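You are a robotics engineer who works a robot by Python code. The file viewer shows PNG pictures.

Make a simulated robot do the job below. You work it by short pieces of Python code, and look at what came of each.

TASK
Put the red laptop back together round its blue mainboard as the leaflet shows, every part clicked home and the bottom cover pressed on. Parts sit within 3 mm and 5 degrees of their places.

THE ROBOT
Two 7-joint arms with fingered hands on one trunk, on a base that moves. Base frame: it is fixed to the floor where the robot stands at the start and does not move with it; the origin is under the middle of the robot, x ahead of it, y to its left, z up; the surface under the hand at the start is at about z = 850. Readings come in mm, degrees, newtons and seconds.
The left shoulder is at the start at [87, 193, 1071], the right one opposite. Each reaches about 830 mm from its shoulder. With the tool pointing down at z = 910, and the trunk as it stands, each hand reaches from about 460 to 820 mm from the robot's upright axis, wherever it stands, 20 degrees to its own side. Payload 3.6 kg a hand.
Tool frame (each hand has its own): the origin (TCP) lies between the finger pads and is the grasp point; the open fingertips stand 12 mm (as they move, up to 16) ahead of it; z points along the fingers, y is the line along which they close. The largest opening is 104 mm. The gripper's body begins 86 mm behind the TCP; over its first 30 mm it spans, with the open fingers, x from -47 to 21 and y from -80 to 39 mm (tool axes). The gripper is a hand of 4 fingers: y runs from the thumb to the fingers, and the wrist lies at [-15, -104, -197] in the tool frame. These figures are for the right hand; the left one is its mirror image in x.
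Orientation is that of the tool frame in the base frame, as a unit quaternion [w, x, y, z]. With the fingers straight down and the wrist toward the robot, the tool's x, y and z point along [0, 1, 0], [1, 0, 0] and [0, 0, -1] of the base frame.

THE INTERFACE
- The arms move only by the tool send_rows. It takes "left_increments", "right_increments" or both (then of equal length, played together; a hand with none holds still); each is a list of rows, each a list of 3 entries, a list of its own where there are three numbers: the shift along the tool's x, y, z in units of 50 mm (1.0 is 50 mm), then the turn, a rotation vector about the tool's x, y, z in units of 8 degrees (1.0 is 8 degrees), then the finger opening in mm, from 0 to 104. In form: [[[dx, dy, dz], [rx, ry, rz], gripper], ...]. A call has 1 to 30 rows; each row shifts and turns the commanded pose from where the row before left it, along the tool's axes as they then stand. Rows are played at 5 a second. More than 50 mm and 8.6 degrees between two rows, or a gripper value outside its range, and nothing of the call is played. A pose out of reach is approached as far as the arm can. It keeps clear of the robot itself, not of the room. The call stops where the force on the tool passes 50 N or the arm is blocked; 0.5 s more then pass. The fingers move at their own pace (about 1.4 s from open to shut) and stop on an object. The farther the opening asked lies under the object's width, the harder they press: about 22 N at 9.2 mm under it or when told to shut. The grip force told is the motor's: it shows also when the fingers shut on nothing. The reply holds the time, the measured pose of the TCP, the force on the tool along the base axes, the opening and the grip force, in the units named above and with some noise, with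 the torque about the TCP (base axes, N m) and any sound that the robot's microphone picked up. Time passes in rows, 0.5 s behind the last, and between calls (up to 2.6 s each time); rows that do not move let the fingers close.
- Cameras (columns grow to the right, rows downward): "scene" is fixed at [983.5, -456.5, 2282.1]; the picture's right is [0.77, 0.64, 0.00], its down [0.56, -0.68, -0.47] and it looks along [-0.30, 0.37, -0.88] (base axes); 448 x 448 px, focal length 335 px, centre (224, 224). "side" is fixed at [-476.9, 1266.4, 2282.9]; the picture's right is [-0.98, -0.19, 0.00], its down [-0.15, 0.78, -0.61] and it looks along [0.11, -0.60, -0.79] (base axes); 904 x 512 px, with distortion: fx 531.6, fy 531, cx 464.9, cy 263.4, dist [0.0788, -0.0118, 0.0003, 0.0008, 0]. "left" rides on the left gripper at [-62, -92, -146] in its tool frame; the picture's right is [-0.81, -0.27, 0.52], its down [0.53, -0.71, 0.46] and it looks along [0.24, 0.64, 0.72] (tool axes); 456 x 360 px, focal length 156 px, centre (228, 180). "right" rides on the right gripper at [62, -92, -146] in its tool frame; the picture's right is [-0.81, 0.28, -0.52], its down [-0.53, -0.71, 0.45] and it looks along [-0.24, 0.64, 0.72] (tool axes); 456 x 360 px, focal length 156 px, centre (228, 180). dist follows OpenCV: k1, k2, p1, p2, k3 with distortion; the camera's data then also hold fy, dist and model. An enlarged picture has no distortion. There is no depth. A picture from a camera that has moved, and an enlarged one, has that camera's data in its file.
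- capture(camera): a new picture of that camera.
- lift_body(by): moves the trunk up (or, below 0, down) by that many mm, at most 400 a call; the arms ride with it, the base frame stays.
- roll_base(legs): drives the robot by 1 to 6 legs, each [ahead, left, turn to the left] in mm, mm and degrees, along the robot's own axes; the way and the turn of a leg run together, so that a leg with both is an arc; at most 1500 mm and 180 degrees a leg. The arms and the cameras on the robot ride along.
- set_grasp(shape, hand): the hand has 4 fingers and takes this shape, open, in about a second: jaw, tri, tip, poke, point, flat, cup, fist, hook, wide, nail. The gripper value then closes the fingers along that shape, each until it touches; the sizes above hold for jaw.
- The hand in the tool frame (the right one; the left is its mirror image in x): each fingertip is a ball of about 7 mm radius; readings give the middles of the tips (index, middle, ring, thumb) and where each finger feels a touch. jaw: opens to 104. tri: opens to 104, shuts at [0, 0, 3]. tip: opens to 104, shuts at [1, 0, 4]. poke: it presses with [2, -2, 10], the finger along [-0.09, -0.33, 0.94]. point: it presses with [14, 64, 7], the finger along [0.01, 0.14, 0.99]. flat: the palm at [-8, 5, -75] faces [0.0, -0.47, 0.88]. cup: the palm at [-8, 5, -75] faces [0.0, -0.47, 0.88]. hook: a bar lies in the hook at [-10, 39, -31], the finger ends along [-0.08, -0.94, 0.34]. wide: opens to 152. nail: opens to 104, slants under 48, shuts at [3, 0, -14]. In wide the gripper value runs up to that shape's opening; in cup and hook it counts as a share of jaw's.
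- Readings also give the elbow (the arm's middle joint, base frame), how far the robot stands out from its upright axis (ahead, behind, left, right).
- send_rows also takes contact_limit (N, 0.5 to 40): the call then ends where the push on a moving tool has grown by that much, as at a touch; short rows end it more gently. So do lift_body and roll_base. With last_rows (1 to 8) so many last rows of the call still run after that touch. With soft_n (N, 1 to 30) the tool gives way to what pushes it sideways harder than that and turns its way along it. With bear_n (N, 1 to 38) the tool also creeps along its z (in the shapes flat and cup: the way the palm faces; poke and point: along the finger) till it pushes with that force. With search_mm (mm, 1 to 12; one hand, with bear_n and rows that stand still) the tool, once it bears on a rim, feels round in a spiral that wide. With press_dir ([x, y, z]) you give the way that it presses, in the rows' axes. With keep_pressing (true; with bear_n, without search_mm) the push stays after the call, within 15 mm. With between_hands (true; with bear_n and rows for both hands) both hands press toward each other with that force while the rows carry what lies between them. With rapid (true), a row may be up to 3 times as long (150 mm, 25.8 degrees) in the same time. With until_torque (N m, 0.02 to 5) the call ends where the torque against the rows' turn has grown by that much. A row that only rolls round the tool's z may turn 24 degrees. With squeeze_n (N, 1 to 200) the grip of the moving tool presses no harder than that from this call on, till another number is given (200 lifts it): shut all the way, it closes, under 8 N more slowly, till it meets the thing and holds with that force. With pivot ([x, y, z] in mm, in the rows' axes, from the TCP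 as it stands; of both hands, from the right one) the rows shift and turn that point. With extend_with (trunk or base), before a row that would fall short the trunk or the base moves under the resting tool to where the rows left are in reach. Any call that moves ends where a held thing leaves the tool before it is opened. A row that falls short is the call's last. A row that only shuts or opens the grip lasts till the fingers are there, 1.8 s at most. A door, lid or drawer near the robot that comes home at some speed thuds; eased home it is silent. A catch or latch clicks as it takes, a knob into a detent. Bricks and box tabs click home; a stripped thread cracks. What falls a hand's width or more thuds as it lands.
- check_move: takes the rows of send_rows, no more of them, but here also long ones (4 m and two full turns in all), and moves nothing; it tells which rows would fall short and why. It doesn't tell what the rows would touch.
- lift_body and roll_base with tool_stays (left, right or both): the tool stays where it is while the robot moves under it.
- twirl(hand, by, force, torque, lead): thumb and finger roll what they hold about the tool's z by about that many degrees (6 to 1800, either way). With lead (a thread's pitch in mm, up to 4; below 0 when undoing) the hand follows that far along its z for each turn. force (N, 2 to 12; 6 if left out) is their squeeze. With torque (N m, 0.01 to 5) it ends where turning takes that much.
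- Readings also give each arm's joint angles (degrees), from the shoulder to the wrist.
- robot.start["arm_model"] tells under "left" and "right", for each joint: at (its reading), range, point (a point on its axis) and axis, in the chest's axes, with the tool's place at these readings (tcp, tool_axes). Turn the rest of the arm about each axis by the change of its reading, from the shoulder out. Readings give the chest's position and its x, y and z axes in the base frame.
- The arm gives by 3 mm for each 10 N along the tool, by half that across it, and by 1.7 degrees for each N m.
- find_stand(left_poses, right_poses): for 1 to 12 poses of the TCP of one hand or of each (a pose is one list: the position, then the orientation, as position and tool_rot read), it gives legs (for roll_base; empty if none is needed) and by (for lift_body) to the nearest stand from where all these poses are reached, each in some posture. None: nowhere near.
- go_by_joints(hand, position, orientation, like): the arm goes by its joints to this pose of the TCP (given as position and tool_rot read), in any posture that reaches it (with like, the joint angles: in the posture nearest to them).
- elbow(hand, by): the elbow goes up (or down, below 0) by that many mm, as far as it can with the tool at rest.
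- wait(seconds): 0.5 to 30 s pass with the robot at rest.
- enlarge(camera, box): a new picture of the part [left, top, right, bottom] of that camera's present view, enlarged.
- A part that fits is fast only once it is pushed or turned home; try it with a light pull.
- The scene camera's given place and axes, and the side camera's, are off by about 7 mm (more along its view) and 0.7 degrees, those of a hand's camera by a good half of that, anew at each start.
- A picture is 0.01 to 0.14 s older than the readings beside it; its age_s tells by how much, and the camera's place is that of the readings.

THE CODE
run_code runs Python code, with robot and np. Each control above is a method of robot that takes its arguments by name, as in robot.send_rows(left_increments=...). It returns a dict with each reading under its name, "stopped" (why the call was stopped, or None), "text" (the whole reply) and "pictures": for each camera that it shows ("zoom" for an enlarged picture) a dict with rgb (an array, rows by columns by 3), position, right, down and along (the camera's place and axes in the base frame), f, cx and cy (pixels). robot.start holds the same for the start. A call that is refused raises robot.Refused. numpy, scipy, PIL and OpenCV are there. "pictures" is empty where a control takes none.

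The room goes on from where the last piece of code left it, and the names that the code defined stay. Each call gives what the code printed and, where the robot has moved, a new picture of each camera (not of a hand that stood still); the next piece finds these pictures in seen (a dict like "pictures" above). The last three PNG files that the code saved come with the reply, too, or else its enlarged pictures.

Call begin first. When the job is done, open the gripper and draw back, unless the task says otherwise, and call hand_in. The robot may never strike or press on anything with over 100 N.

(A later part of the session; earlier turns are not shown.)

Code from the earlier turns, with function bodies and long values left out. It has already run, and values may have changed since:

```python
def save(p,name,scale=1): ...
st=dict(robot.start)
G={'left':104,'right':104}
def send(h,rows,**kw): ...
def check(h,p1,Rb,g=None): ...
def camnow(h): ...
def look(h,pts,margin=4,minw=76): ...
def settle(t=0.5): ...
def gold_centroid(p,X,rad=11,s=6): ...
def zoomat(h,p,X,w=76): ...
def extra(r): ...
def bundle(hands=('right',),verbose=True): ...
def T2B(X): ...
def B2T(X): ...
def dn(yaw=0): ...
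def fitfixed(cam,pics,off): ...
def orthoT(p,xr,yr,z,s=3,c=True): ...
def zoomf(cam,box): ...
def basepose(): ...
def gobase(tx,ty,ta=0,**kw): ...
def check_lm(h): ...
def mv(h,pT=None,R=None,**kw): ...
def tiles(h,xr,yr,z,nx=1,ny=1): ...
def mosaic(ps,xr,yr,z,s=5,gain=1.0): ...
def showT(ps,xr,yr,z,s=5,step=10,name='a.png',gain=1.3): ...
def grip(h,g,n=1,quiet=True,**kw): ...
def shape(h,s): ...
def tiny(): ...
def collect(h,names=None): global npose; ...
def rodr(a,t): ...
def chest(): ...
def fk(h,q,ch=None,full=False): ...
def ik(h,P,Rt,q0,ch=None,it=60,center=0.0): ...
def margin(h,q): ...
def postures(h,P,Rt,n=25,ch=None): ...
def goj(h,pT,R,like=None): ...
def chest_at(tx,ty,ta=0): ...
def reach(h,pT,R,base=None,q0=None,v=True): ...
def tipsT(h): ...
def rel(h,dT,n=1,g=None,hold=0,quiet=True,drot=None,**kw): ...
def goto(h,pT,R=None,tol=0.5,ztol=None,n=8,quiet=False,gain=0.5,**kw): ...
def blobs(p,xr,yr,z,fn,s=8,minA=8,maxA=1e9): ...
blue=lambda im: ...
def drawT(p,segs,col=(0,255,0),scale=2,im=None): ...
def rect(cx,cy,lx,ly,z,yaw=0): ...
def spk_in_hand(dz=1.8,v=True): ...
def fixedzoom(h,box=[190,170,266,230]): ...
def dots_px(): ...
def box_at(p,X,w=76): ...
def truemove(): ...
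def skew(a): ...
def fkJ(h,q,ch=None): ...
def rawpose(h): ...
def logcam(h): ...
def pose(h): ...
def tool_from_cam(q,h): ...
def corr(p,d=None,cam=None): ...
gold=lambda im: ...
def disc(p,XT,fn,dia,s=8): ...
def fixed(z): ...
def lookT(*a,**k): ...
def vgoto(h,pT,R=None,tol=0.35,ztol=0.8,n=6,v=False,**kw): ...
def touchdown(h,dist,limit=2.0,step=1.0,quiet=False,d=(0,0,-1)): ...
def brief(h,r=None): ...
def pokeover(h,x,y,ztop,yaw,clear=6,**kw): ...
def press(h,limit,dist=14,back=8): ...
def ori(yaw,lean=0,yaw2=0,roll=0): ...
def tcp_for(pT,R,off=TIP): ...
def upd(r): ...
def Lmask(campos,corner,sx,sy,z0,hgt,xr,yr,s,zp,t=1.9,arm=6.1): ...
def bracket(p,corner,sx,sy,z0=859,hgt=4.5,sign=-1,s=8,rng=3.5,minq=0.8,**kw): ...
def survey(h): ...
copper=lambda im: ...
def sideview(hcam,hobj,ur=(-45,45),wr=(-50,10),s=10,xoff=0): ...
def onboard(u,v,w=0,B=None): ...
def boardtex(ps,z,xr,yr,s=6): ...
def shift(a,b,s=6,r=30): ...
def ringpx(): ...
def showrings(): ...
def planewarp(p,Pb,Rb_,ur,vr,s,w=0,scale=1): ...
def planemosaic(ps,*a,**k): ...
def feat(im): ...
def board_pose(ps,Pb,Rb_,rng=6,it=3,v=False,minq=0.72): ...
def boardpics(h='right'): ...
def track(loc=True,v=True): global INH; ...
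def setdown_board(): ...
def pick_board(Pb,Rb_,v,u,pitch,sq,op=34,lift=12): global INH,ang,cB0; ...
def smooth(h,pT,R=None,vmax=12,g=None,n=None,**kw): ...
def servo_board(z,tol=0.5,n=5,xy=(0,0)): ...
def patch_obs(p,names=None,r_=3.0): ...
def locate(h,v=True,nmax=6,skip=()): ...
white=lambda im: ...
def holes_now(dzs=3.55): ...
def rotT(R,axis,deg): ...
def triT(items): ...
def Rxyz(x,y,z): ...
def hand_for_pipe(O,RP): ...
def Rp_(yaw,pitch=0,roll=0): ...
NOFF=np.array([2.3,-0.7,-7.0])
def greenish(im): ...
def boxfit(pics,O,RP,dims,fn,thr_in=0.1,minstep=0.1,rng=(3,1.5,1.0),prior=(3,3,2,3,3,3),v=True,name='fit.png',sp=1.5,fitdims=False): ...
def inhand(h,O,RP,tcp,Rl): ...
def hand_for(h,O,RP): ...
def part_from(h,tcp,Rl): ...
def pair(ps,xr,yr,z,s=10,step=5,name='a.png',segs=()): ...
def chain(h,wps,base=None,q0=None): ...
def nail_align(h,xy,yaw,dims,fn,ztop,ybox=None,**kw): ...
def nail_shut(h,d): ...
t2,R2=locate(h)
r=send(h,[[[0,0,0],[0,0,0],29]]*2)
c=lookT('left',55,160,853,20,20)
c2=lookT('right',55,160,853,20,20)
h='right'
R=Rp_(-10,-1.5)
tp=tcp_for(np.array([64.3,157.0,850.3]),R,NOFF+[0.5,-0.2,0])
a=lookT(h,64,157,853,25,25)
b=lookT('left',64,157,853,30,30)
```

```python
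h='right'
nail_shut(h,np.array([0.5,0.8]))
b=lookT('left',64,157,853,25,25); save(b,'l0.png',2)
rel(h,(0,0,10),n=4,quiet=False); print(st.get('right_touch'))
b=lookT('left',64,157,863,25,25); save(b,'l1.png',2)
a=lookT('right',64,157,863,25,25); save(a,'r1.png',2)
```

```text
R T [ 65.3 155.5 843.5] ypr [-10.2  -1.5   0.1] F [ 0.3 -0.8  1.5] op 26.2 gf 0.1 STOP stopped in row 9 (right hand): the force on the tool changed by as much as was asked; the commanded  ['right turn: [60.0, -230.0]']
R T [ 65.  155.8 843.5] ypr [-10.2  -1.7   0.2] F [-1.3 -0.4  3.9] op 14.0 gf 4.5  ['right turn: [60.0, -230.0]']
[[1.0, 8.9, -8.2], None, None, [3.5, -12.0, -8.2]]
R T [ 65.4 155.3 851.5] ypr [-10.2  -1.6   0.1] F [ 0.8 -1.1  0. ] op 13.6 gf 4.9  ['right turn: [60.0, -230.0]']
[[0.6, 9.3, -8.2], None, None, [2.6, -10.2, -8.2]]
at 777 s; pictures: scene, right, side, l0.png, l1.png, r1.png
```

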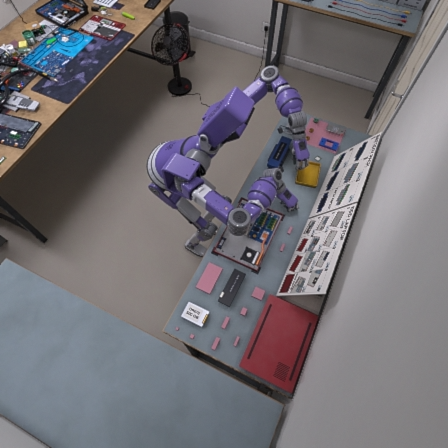

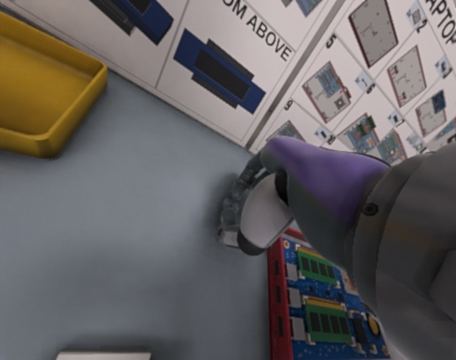

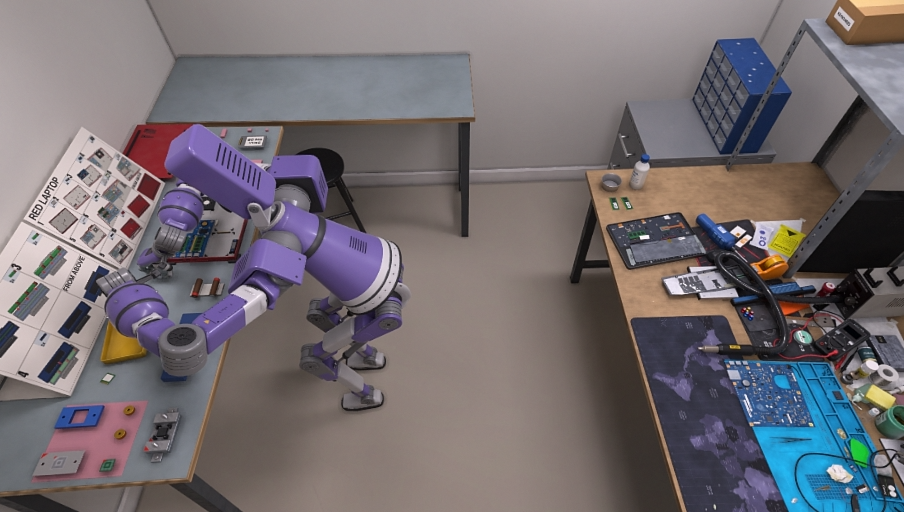

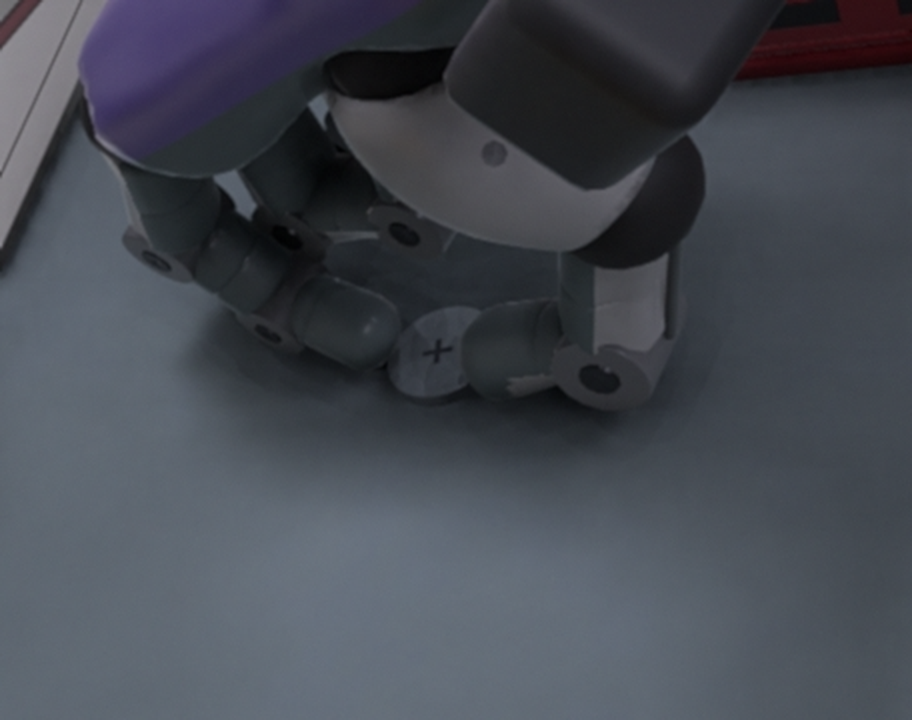

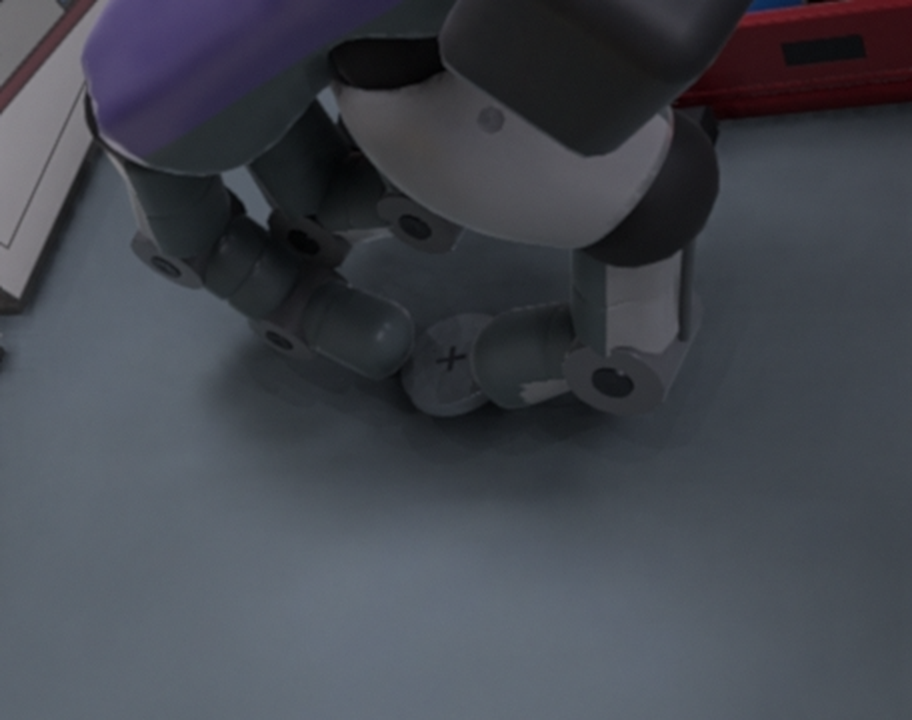

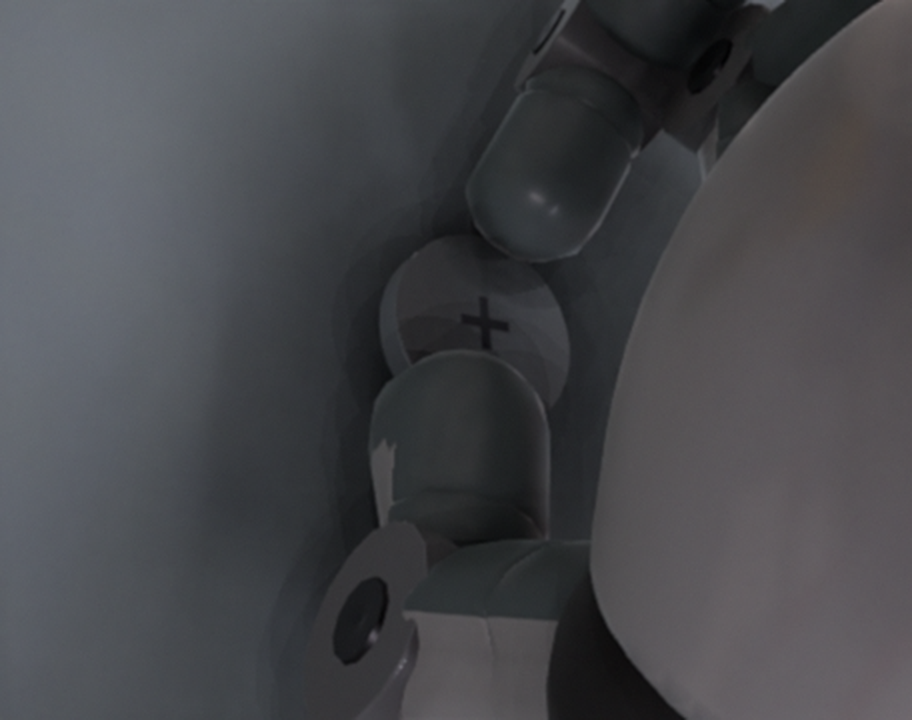

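```python
h='right'
rel(h,(0,0,24),n=8,quiet=True)
R=Rp_(-10,-1.5)
smooth(h,(20,60,876),R,vmax=6); print(st.get('right_touch'))
smooth(h,(-19.5,-68.5,876),R,vmax=6); print(st.get('right_touch'))
mv(h,(-19.5,-68.5,867),R,step=2,contact_limit=2); print(st.get('right_touch'))
mv('left',(50,110,936),dn(-65),step=15,rstep=5)
tcp,Rl=locate(h); locate('left')
a=lookT(h,-20,-66,872,22,22); b=lookT('left',-20,-66,872,22,22)
pair([a,b],(-42,2),(-88,-44),876,s=16)
save(a,'r.png',2); save(b,'l.png',2)
```

```text
R T [ 22.9  59.5 876.9] ypr [-10.2  -1.6   0.1] F [-0.9  0.6 -0.2] op 13.8 gf 5.6  ['right turn: [80.0, -250.0]']
[[1.3, 8.6, -7.1], None, None, [3.4, -10.6, -8.8]]
R T [-20.8 -68.4 876.3] ypr [-9.8 -1.6  0.1] F [-0.5 -0.2 -0.1] op 13.7 gf 3.0  ['right turn: [90.0, -240.0]']
[[0.7, 9.3, -7.3], None, None, [3.2, -11.1, -7.4]]
R T [-20.8 -69.6 868. ] ypr [-9.8 -1.6  0.2] F [-0.1  0.4  0.7] op 13.7 gf 3.3  ['right turn: [90.0, -250.0]']
[[0.4, 9.4, -7.8], None, None, [3.3, -11.0, -8.0]]
L T [ 48.  130.2 940.3] ypr [-63.5  -0.1   0.2] F [-1.3  1.  -0.4] op 15.0 gf 0.1  ['left hand out of reach, approached as far as the arm can: row 14 (row 14: joint 2 at its end (1 is at the shoulder); short by 4.0 mm and 0.0 degrees)', 'left turn: [0.0, -10.0]']
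 loc 5 bafl drfr banl rms 0.29 TCP [-21.08 -69.14 868.51] ypr [-9.66 -1.64  0.17] est [-20.5 -69.5 867.9]
 loc 10 drfl drnl S1 rms 0.68 TCP [ 46.86 130.05 939.91] ypr [-63.37  -0.04   0.25] est [ 48.  130.2 940.3]
at 796 s; pictures: scene, right, left, side, a.png, r.png, l.png
```

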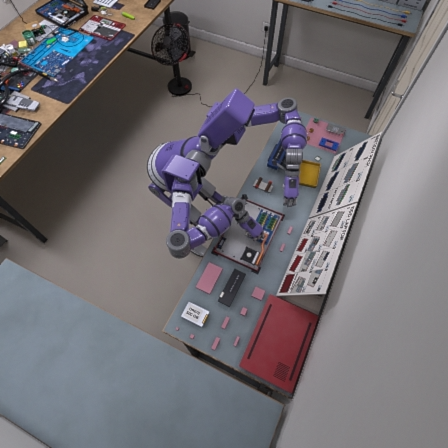

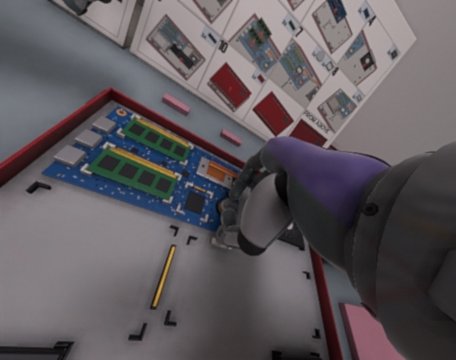

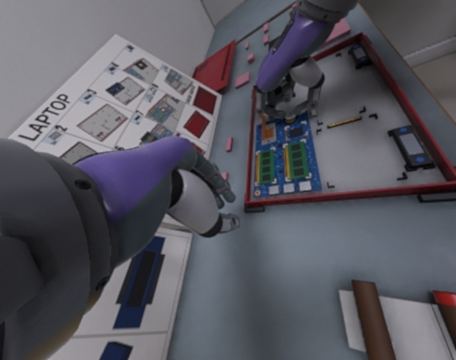

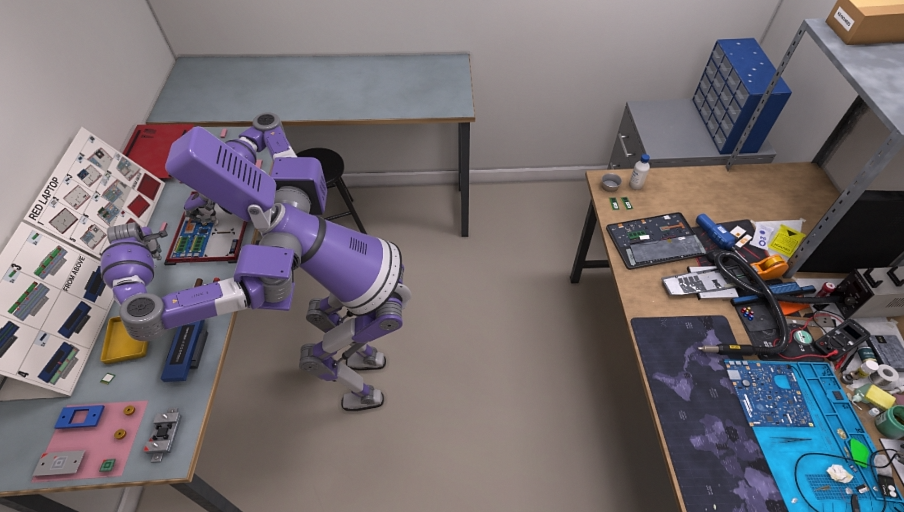

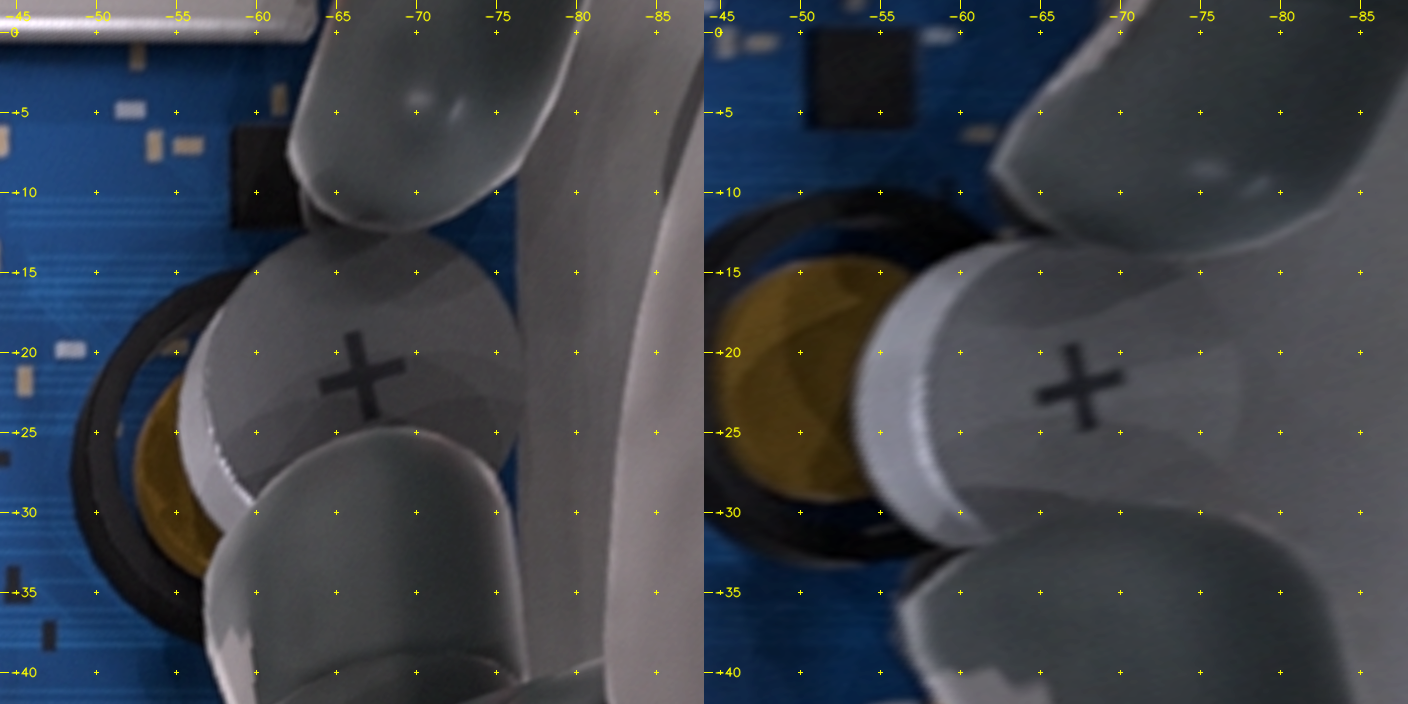

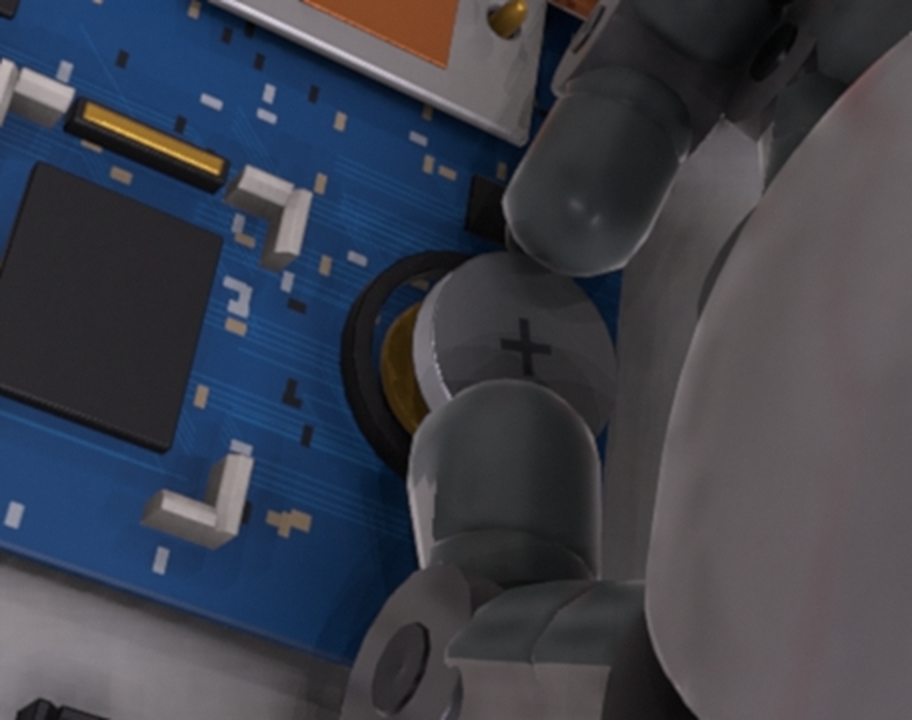

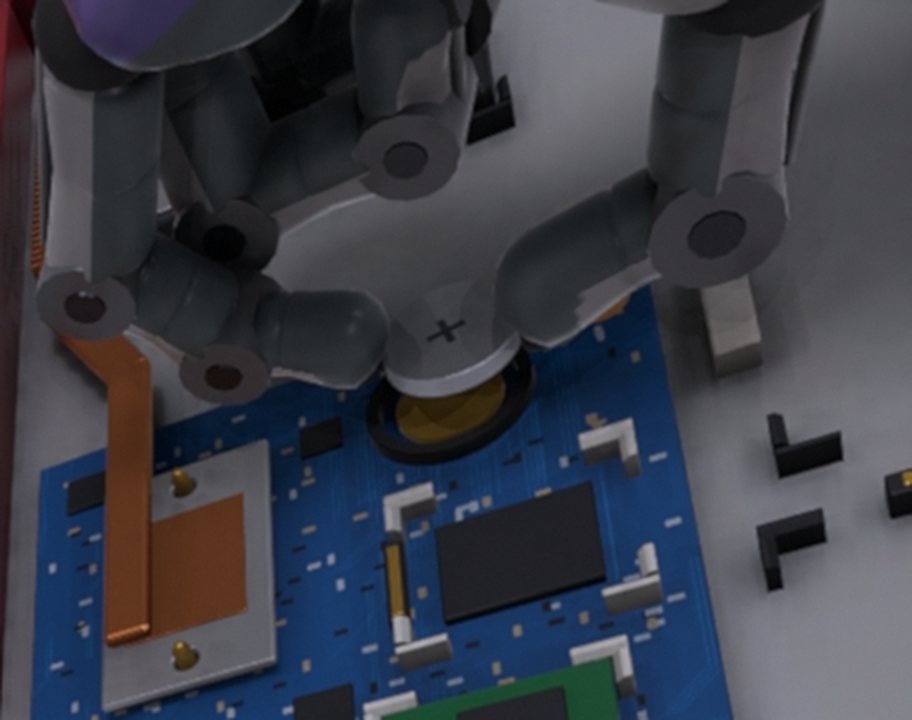

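```python
h='right'
print(triT([(a,(-21.6,-66.6),876),(b,(-22.2,-67.5),876)]))
tgt=tcp+[2.55,0.45,0]
vgoto(h,tgt+[0,0,-5.5],Rl,tol=0.25,contact_limit=2)
t2,R2=locate(h)
a=lookT(h,-20,-66,868,22,22); b=lookT('left',-20,-66,868,22,22)
pair([a,b],(-42,2),(-88,-44),871.5,s=16)
print(st.get('right_touch'))
```

```text
(array([-22.39, -65.9 , 877.3 ]), array([0.03, 0.03]))
 vgoto it 2 marks 7 TCP [-18.37 -68.87 862.22] err [-0.16  0.18  0.79] rot [ 0.06 -0.12  0.03] F [-0.1, -0.2, -0.1]
 loc 4 bafl drfr banl rms 0.34 TCP [-18.37 -68.87 862.22] ypr [-9.68 -1.53  0.09] est [-18.9 -68.8 862.1]
[[0.9, 8.5, -6.5], None, None, [2.1, -10.2, -7.5]]
at 797 s; pictures: scene, right, side, a.png
```

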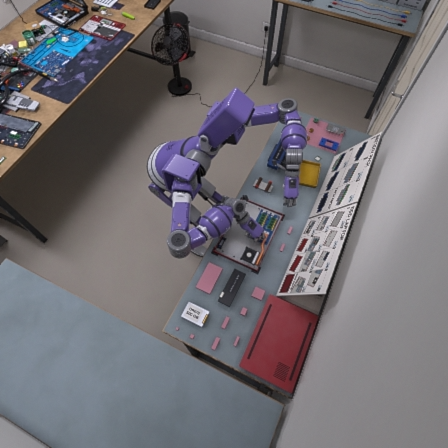

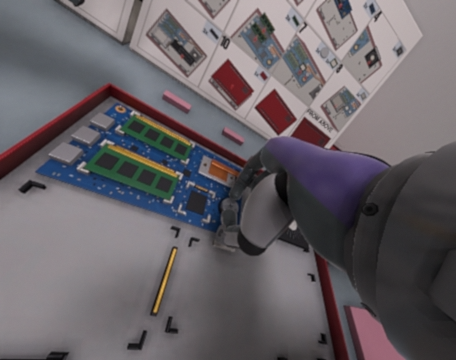

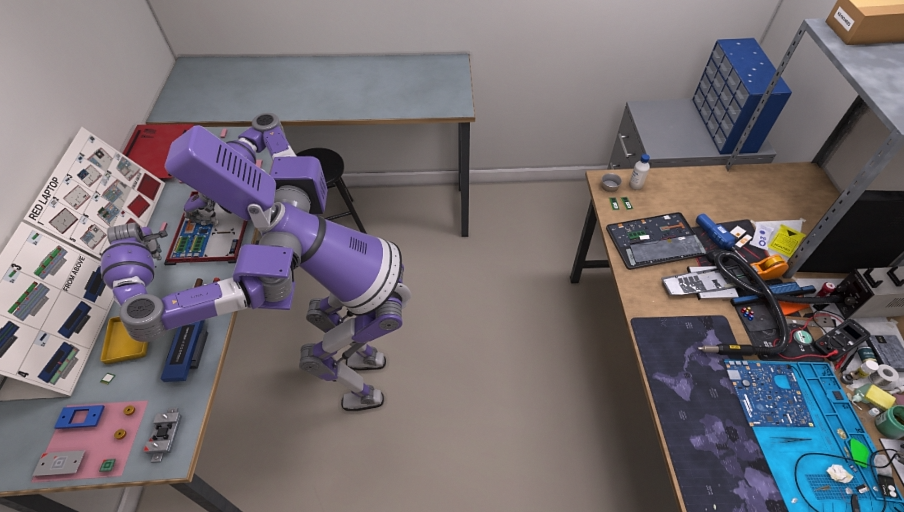

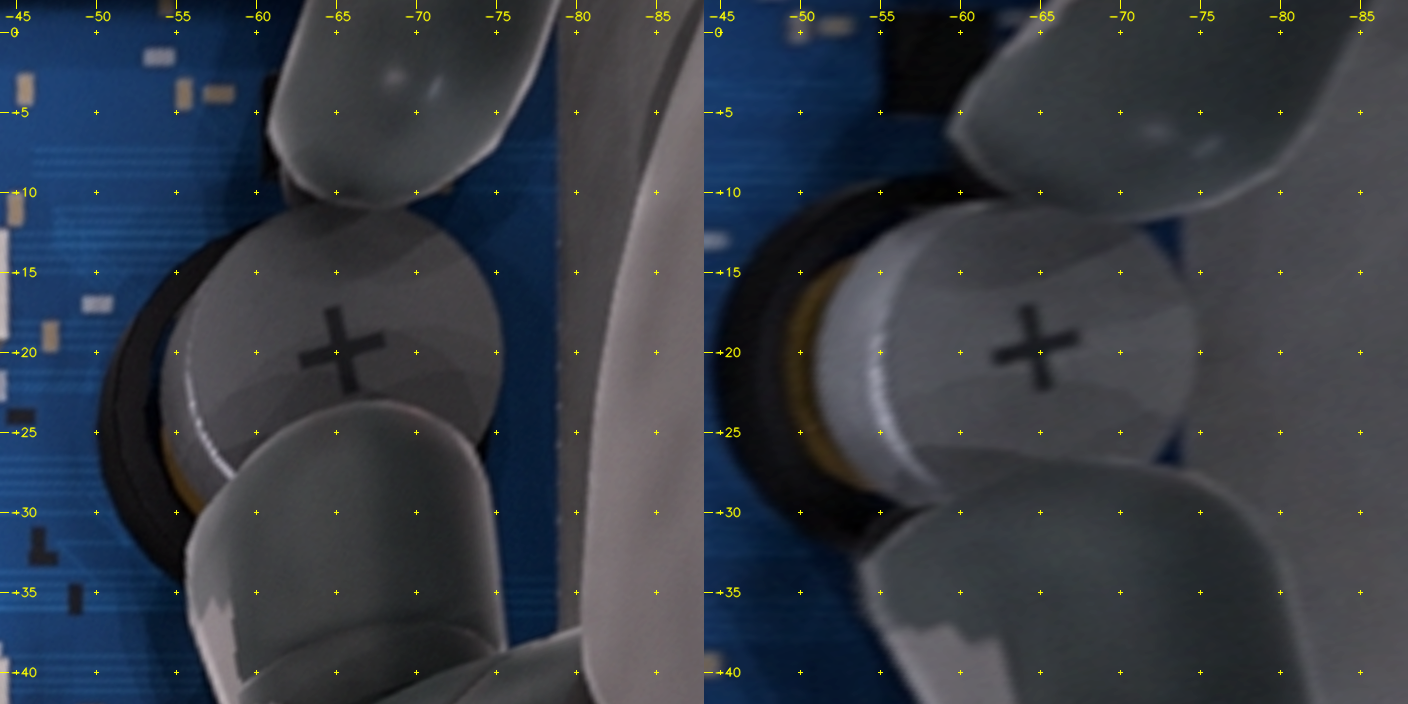

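```python
h='right'
touchdown(h,3.5,limit=1.5,step=0.7)
t3,R3=locate(h)
if np.abs(t3-t2)[:2].max()>0.45:
    vgoto(h,[t2[0]-0.15,t2[1]-0.1,t3[2]],R2,tol=0.3,n=3,contact_limit=3)
r=send(h,[[[0,0,0],[0,0,0],19]]*2); G[h]=19; brief(h,r)
rel(h,(0,0,20),n=5)
mv(h,(-20,-100,935),dn(0),step=15)
shape(h,'poke'); G[h]=0; grip(h,0,2)
locate('right')
a=lookT(h,-20,-66,868,22,22); b=lookT('left',-20,-66,868,22,22)
pair([a,b],(-42,2),(-88,-44),867.5,s=16)
```

```text
R T [-18.4 -68.9 858.2] ypr [-9.8 -1.6  0.2] F [-0.5 -0.4  0.3] op 13.9 gf 3.2 STOP stopped in row 5 (right hand): the force on the tool changed by as much as was asked; the commanded  ['right turn: [90.0, -240.0]', 'heard: snap']
 loc 4 bafl drfr banl rms 0.25 TCP [-17.95 -68.72 859.55] ypr [-9.63 -1.63  0.15] est [-18.4 -68.9 858.2]
R T [-18.1 -68.8 858.3] ypr [-9.8 -1.6  0.2] F [ 0.4  1.4 -0.2] op 18.7 gf 0.0  ['right turn: [90.0, -240.0]']
R T [-20.5 -99.2 936.4] ypr [-0.3  0.2 -0.4] F [-0.1  0.2  0.4] op 18.7 gf 0.1  ['right turn: [120.0, -220.0]']
 loc 9 bafl drfr banl rms 0.32 TCP [-20.34 -99.35 936.82] ypr [-0.32  0.27 -0.52] est [-20.5 -99.1 936.3]
at 805 s; pictures: scene, right, side, a.png
```

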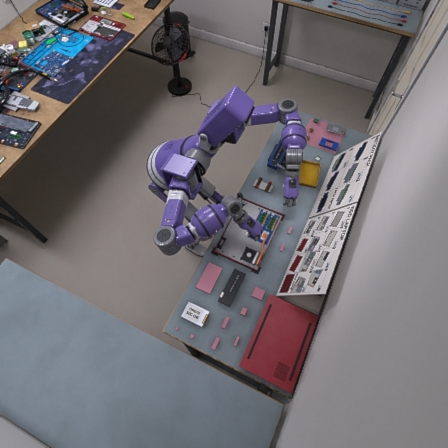

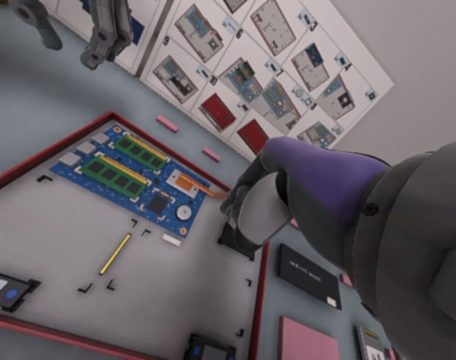

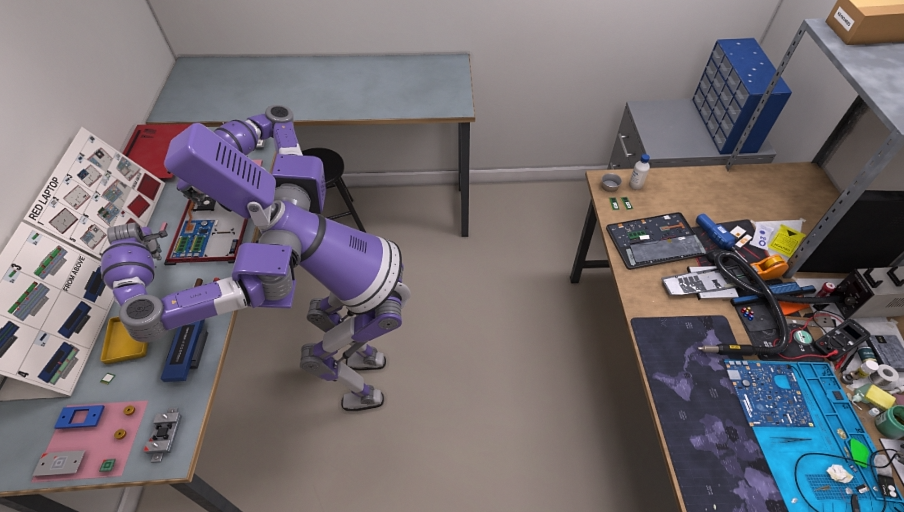

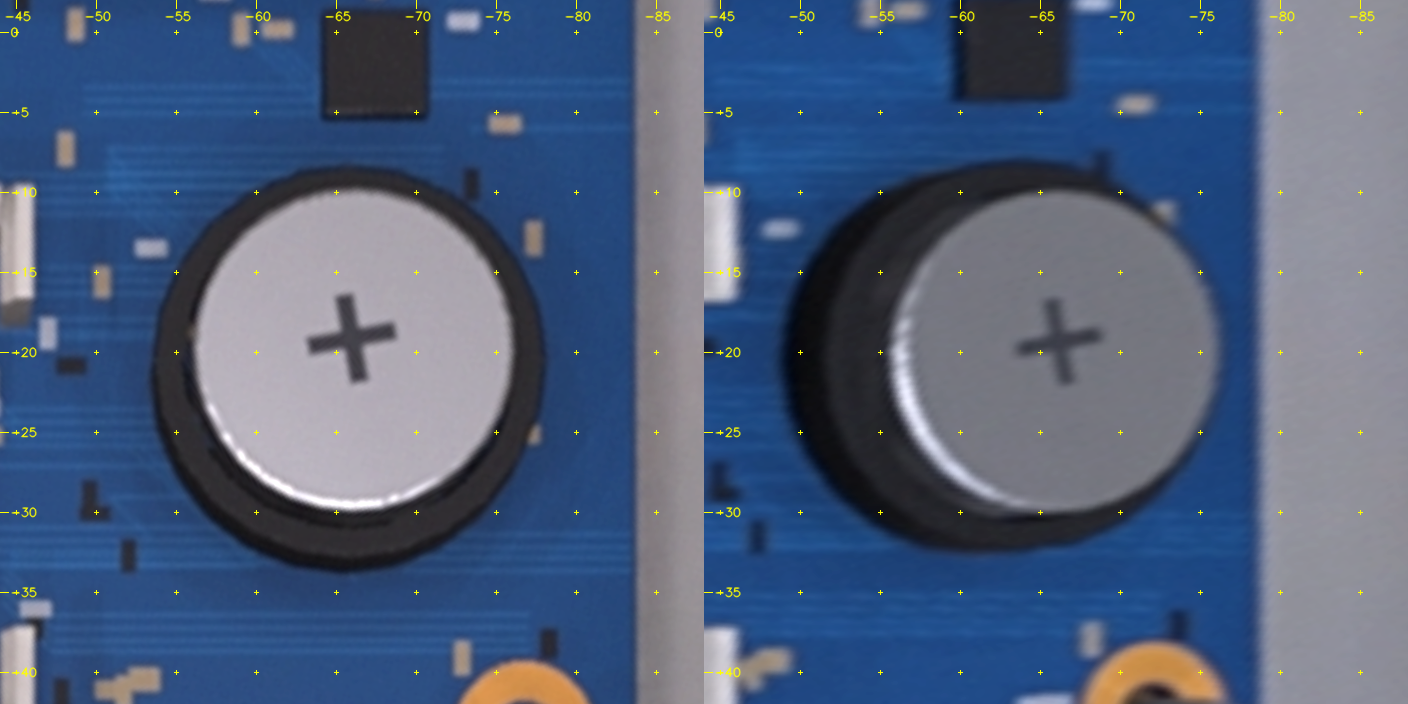

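```python
h='right'
pokeover(h,-20,-66,868,0)
press(h,10,10)
rel(h,(0,0,50),n=3)
mv('left',(0,380,985),dn(-30),step=25)
b=lookT('left',85,525,852,60,60); save(b,'l.png',2)
showT([b],(30,150),(460,590),852,s=6,step=10,name='a.png')
for base in ((-470,300,0),(-460,360,0),(-470,280,15)):
    print(base)
    chain('right',[((85,525,843),90),((85,525,900),90),((40,300,900),45),((-27,-30,880),0),((-27,-30,860),0)],base=base)
    chain('right',[((85,525,843),0),((40,300,900),-45),((-27,-30,860),-90)],base=base)
```

```text
R T [-18.4 -68.6 878. ] ypr [ 0.  -0.3  0.3] F [ 1.  -0.3  7.8] op 0.2 gf 0.1  ['right turn: [100.0, -230.0]']
L T [ -1.5 379.9 985.8] ypr [-30.   -0.4   0. ] F [-0.6  0.9  0.3] op 15.0 gf 0.0  ['left turn: [160.0, -150.0]']
(-470, 300, 0)
90 r [ 85. 525. 843.] [114. -12. -78.  45.  96. -63. -39.] err 0.0 marg 11 elbow [ -86.  199. 1035.]
90 r [ 85. 525. 900.] [120. -12. -76.  45.  98. -67. -37.] err 0.0 marg 11 elbow [ -83.  198. 1066.]
45 r [ 40. 300. 900.] [117.  36. -78. 114.  67. -68.  35.] err 0.0 marg 30 elbow [-114.  -56. 1052.]
0 r [-27. -30. 880.] [103.  94. -70. 133.  64. -61.  47.] err 0.0 marg 11 elbow [-371. -208. 1086.]
0 r [-27. -30. 860.] [ 97.  93. -69. 133.  60. -58.  49.] err 0.0 marg 11 elbow [-369. -208. 1085.]
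0 r [ 85. 525. 843.] [118. -18. -91.  62.  48. -83.  83.] err 0.0 marg 5 elbow [ -96.  231. 1051.]
-45 r [ 40. 300. 900.] [ 144.    8. -108.  102.   81.  -98.  135.] err 0.0 marg 17 elbow [ -85.   89. 1179.]
-90 r [-27. -30. 860.] [ 140.   61. -114.  122.   73. -110.  148.] err 0.0 marg 5 elbow [-209. -154. 1117.]
(-460, 360, 0)
90 r [ 85. 525. 843.] [111.   2. -77.  65.  92. -64. -33.] err 0.0 marg 25 elbow [ -65.  184. 1019.]
90 r [ 85. 525. 900.] [116.   1. -73.  65.  94. -69. -30.] err 0.0 marg 24 elbow [ -61.  185. 1046.]
45 r [ 40. 300. 900.] [113.  47. -74. 120.  71. -68.  28.] err 0.0 marg 24 elbow [-141.  -44. 1044.]
0 r [-27. -30. 880.] [ 99. 102. -69. 127.  72. -52.  34.] err 0.0 marg 17 elbow [-401. -146. 1105.]
0 r [-27. -30. 860.] [ 94. 102. -69. 127.  68. -48.  36.] err 0.0 marg 17 elbow [-398. -146. 1107.]
0 r [ 85. 525. 843.] [121.  -6. -94.  81.  51. -85.  90.] err 0.0 marg 17 elbow [ -65.  225. 1063.]
-45 r [ 40. 300. 900.] [ 144.   19. -109.  112.   77.  -99.  135.] err 0.0 marg 16 elbow [ -84.   88. 1177.]
-90 r [-27. -30. 860.] [ 134.   72. -107.  122.   64. -111.  136.] err 0.0 marg 4 elbow [-250. -123. 1094.]
(-470, 280, 15)
90 r [ 85. 525. 843.] [111.  11. -75.  67.  88. -62. -24.] err 0.0 marg 34 elbow [ -31.  163. 1019.]
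90 r [ 85. 525. 900.] [115.  10. -71.  68.  88. -68. -22.] err 0.0 marg 33 elbow [ -28.  167. 1042.]
45 r [ 40. 300. 900.] [112.  55. -73. 125.  65. -71.  42.] err 0.0 marg 19 elbow [ -79.  -64. 1049.]
0 r [-27. -30. 880.] [102. 120. -77. 141.  65. -51.  50.] err 0.0 marg 3 elbow [-375. -191. 1134.]
0 r [-27. -30. 860.] [ 98. 119. -79. 140.  59. -47.  54.] err 0.0 marg 4 elbow [-367. -191. 1140.]
0 r [ 85. 525. 843.] [122.   0. -96.  77.  53. -86.  95.] err 0.0 marg 23 elbow [ -40.  223. 1069.]
-45 r [ 40. 300. 900.] [ 146.   24. -112.  113.   83. -101.  143.] err 0.0 marg 14 elbow [ -40.   87. 1183.]
-90 r [-27. -30. 860.] [ 127.   85.  -99.  133.   69. -115.  149.] err 27.0 marg 0 elbow [-199. -168. 1079.]
at 814 s; pictures: scene, right, left, side, l.png, a.png
```

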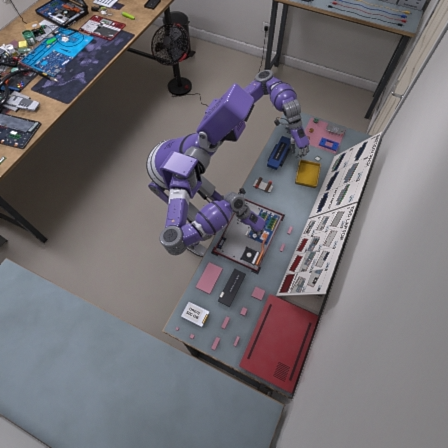

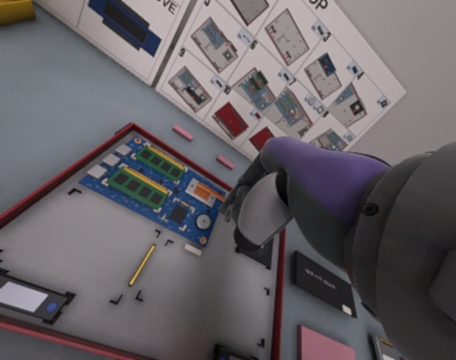

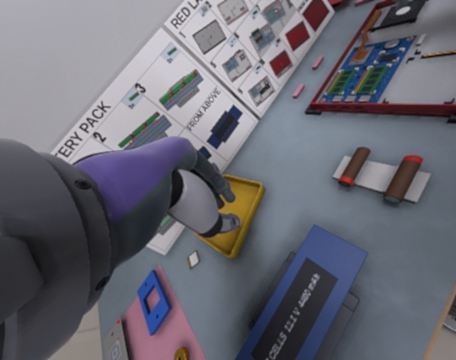

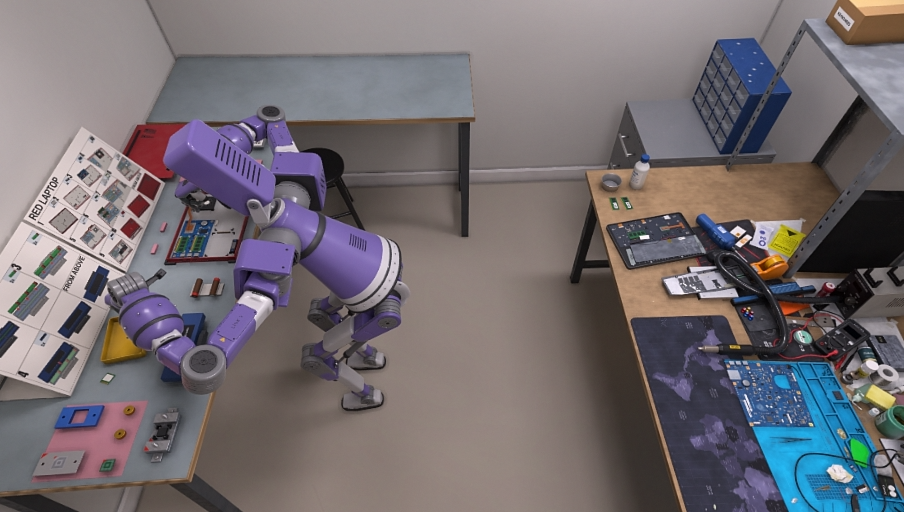

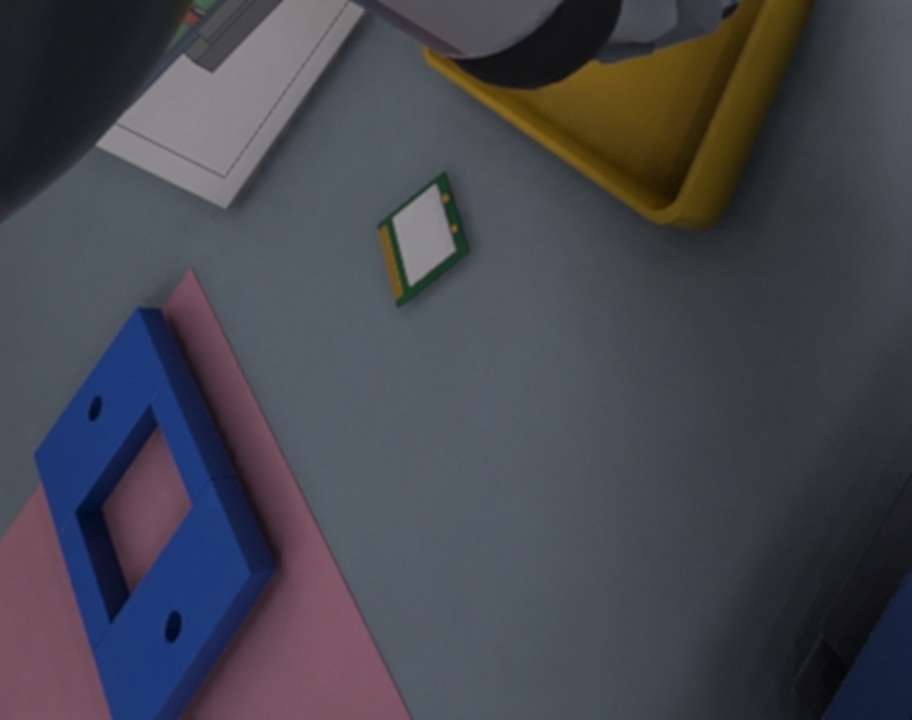

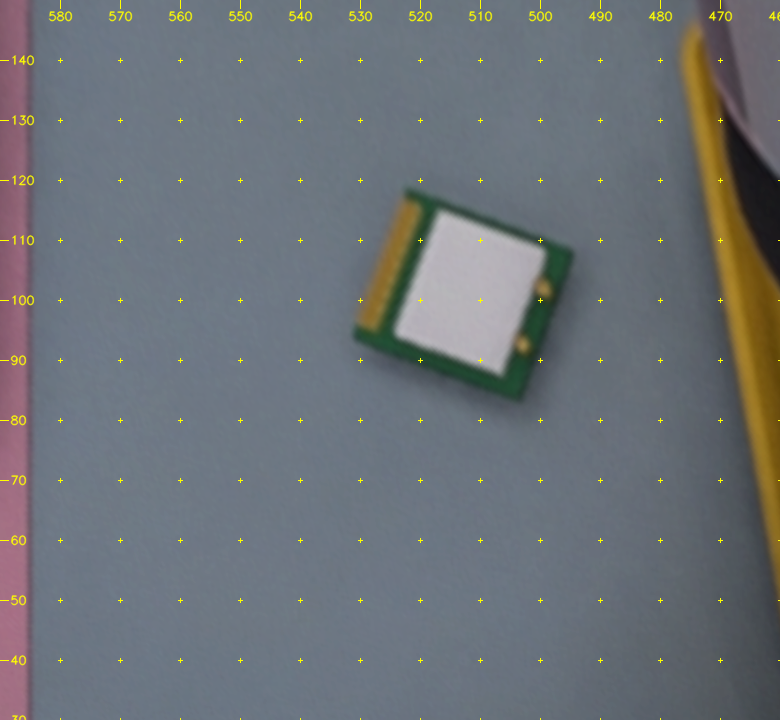

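```python
for base in ((-450,60,0),(-450,0,0),(-470,20,10),(-470,100,-10)):
    print(base)
    chain('left',[((101,513,900),-21),((101,513,843),-21),((100,250,900),-50),((-27,-30,900),-90),((-27,-30,858),-90)],base=base)
tiny()
```

```text
(-450, 60, 0)
-21 l [101. 513. 900.] [-22. 102.  52.  84. 111. -51. -23.] err 0.0 marg 44 elbow [-280.  551. 1114.]
-21 l [101. 513. 843.] [-25. 104.  44.  83. 116. -41. -28.] err 0.0 marg 41 elbow [-272.  549. 1109.]
-50 l [100. 250. 900.] [-29. 122.  57. 104. 110. -42. -14.] err 0.0 marg 25 elbow [-189.  502. 1151.]
-90 l [-27. -30. 900.] [-46. 147.  82. 111. 102. -46.  -8.] err 79.7 marg 0 elbow [ -89.  397. 1124.]
-90 l [-27. -30. 858.] [-51. 147.  79. 111.  96. -44.  -7.] err 84.2 marg 0 elbow [ -86.  397. 1100.]
(-450, 0, 0)
-21 l [101. 513. 900.] [-28. 104.  56.  69. 120. -55. -38.] err 0.0 marg 38 elbow [-270.  488. 1111.]
-21 l [101. 513. 843.] [-34. 104.  52.  69. 127. -47. -44.] err 0.0 marg 32 elbow [-264.  487. 1101.]
-50 l [100. 250. 900.] [-28. 116.  57.  99. 116. -46. -27.] err 0.0 marg 31 elbow [-215.  461. 1139.]
-90 l [-27. -30. 900.] [-42. 145.  76. 116. 109. -44. -17.] err 0.0 marg 2 elbow [ -98.  347. 1142.]
-90 l [-27. -30. 858.] [-45. 146.  72. 116. 104. -40. -16.] err 0.0 marg 1 elbow [ -93.  344. 1124.]
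(-470, 20, 10)
-21 l [101. 513. 900.] [-41. 123.  67.  61. 123. -53. -37.] err 0.0 marg 24 elbow [-272.  498. 1119.]
-21 l [101. 513. 843.] [-47. 124.  64.  61. 128. -46. -41.] err 0.0 marg 19 elbow [-266.  497. 1100.]
-50 l [100. 250. 900.] [-41. 136.  71.  87. 117. -48. -27.] err 0.0 marg 11 elbow [-217.  459. 1133.]
-90 l [-27. -30. 900.] [-49. 147.  84. 103. 109. -50. -21.] err 155.6 marg 0 elbow [-171.  414. 1113.]
-90 l [-27. -30. 858.] [-54. 147.  82. 103. 104. -47. -21.] err 159.9 marg 0 elbow [-169.  415. 1089.]
(-470, 100, -10)
-21 l [101. 513. 900.] [-14.  87.  53.  91.  97. -59. -15.] err 0.0 marg 52 elbow [-279.  577. 1072.]
-21 l [101. 513. 843.] [ -9.  87.  38.  90.  98. -49. -17.] err 0.0 marg 54 elbow [-279.  577. 1065.]
-50 l [100. 250. 900.] [-20. 114.  48. 108. 105. -41.  -7.] err 0.0 marg 33 elbow [-174.  521. 1152.]
-90 l [-27. -30. 900.] [-44. 147.  78. 110. 101. -45.  -4.] err 21.4 marg 0 elbow [ -57.  369. 1134.]
-90 l [-27. -30. 858.] [-48. 147.  75. 110.  95. -41.  -3.] err 27.0 marg 0 elbow [ -54.  369. 1113.]
at 814 s; pictures: t.png
```

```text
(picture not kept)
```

```python
for base in ((-470,-70,0),(-450,-100,0),(-480,-20,-8),(-450,-40,-5)):
    print(base)
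    chain('left',[((101,513,900),-21),((101,513,843),-21),((60,250,900),-50),((-27,-30,900),-90),((-27,-30,858),-90)],base=base)
tiny()
```

```text
(-470, -70, 0)
-21 l [101. 513. 900.] [-47. 116.  75.  33. 129. -68. -59.] err 0.0 marg 19 elbow [-221.  389. 1097.]
-21 l [101. 513. 843.] [-55. 117.  73.  32. 137. -62. -64.] err 0.0 marg 11 elbow [-218.  387. 1074.]
-50 l [ 60. 250. 900.] [-26. 107.  56.  96. 120. -53. -38.] err 0.0 marg 40 elbow [-275.  412. 1123.]
-90 l [-27. -30. 900.] [-38. 135.  71. 115. 118. -47. -33.] err 0.0 marg 12 elbow [-152.  323. 1145.]
-90 l [-27. -30. 858.] [-41. 136.  66. 115. 116. -41. -34.] err 0.0 marg 11 elbow [-146.  319. 1133.]
(-450, -100, 0)
-21 l [101. 513. 900.] [-52. 120.  85.  17. 126. -76. -68.] err 0.0 marg 14 elbow [-181.  346. 1090.]
-21 l [101. 513. 843.] [-62. 123.  86.  11. 133. -73. -74.] err 0.3 marg 4 elbow [-170.  337. 1059.]
-50 l [ 60. 250. 900.] [-23. 102.  55.  96. 120. -57. -42.] err 0.0 marg 43 elbow [-280.  391. 1113.]
-90 l [-27. -30. 900.] [-35. 128.  67. 120. 120. -46. -35.] err 0.0 marg 19 elbow [-159.  319. 1148.]
-90 l [-27. -30. 858.] [-37. 130.  62. 120. 117. -40. -37.] err 0.0 marg 17 elbow [-151.  314. 1139.]
(-480, -20, -8)
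-21 l [101. 513. 900.] [-26.  98.  55.  57. 122. -61. -46.] err 0.0 marg 40 elbow [-257.  449. 1101.]
-21 l [101. 513. 843.] [-33.  99.  51.  57. 131. -52. -52.] err 0.0 marg 33 elbow [-251.  447. 1091.]
-50 l [ 60. 250. 900.] [-15.  98.  47. 104. 111. -53. -27.] err 0.0 marg 40 elbow [-263.  451. 1108.]
-90 l [-27. -30. 900.] [-36. 132.  68. 117. 114. -43. -24.] err 0.0 marg 15 elbow [-121.  337. 1151.]
-90 l [-27. -30. 858.] [-38. 133.  63. 117. 111. -37. -25.] err 0.0 marg 14 elbow [-114.  332. 1140.]
(-450, -40, -5)
-21 l [101. 513. 900.] [-25.  98.  55.  59. 122. -62. -48.] err 0.0 marg 41 elbow [-253.  441. 1101.]
-21 l [101. 513. 843.] [-33.  99.  51.  58. 131. -53. -54.] err 0.0 marg 33 elbow [-247.  439. 1091.]
-50 l [ 60. 250. 900.] [-13.  96.  47. 107. 111. -55. -29.] err 0.0 marg 37 elbow [-266.  444. 1103.]
-90 l [-27. -30. 900.] [-34. 131.  67. 122. 113. -42. -22.] err 0.0 marg 16 elbow [-114.  339. 1155.]
-90 l [-27. -30. 858.] [-37. 133.  62. 122. 108. -36. -23.] err 0.0 marg 14 elbow [-106.  334. 1143.]
at 814 s; pictures: t.png
```

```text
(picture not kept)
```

```python
rel('right',(0,0,30),n=2)
gobase(-470,-50,-6)
h='left'
shape(h,'nail'); G[h]=33; grip(h,33,2)
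mv(h,(60,330,970),Rp_(-21,-1.5),step=30)
mv(h,(95,530,930),Rp_(-21,-1.5),step=25)
print(st['left_joint angles'], st['left_fingertips'])
mv(h,(98,525,895),Rp_(-21,-1.5),step=15)
b=lookT('left',101,513,852,35,35); save(b,'l.png',2)
WD=(29.9,26.5,1.0)
O,RP=boxfit([b],(100.8,512.7,851.3),Rxyz(0,0,69.1),WD,greenish,prior=(5,5,0.02,0.05,0.05,3),rng=(5,3,2,1),thr_in=0.07,minstep=0.07,sp=1.0)
```

```text
base (array([-473.17,  -52.78]), -5.8500000000000005) None [] [530.0, 282.0, 556.0, 547.0]
L T [ 58.7 329.8 968. ] ypr [-21.   -1.4  -0.2] F [ 0.6 -0.5  0.1] op 32.2 gf 0.0  ['left turn: [140.0, -190.0]']
L T [ 96.2 528.8 932.6] ypr [-21.2  -1.5   0.2] F [-0.1  0.4  0.4] op 32.2 gf 0.1  ['left turn: [10.0, -150.0]']
[-41.4, 103.2, 83.0, 41.9, 117.2, -72.7, -53.4] [[-1.4, 23.3, -13.3], [8.7, -3.7, -46.6], [25.2, -6.3, -55.0], [-1.9, -24.3, -14.0]]
L T [ 98.4 526.3 896.1] ypr [-21.1  -1.6   0.3] F [-0.4 -0.6  0.3] op 32.2 gf 0.0  ['left turn: [10.0, -150.0]']
box [101.93 514.08 851.3 ] roll,pitch,yaw [ 0.02  0.   69.6 ] n [102] med res 0.04 ddims [-0.57 -0.  ]
at 826 s; pictures: scene, right, left, side, l.png, fit.png
```

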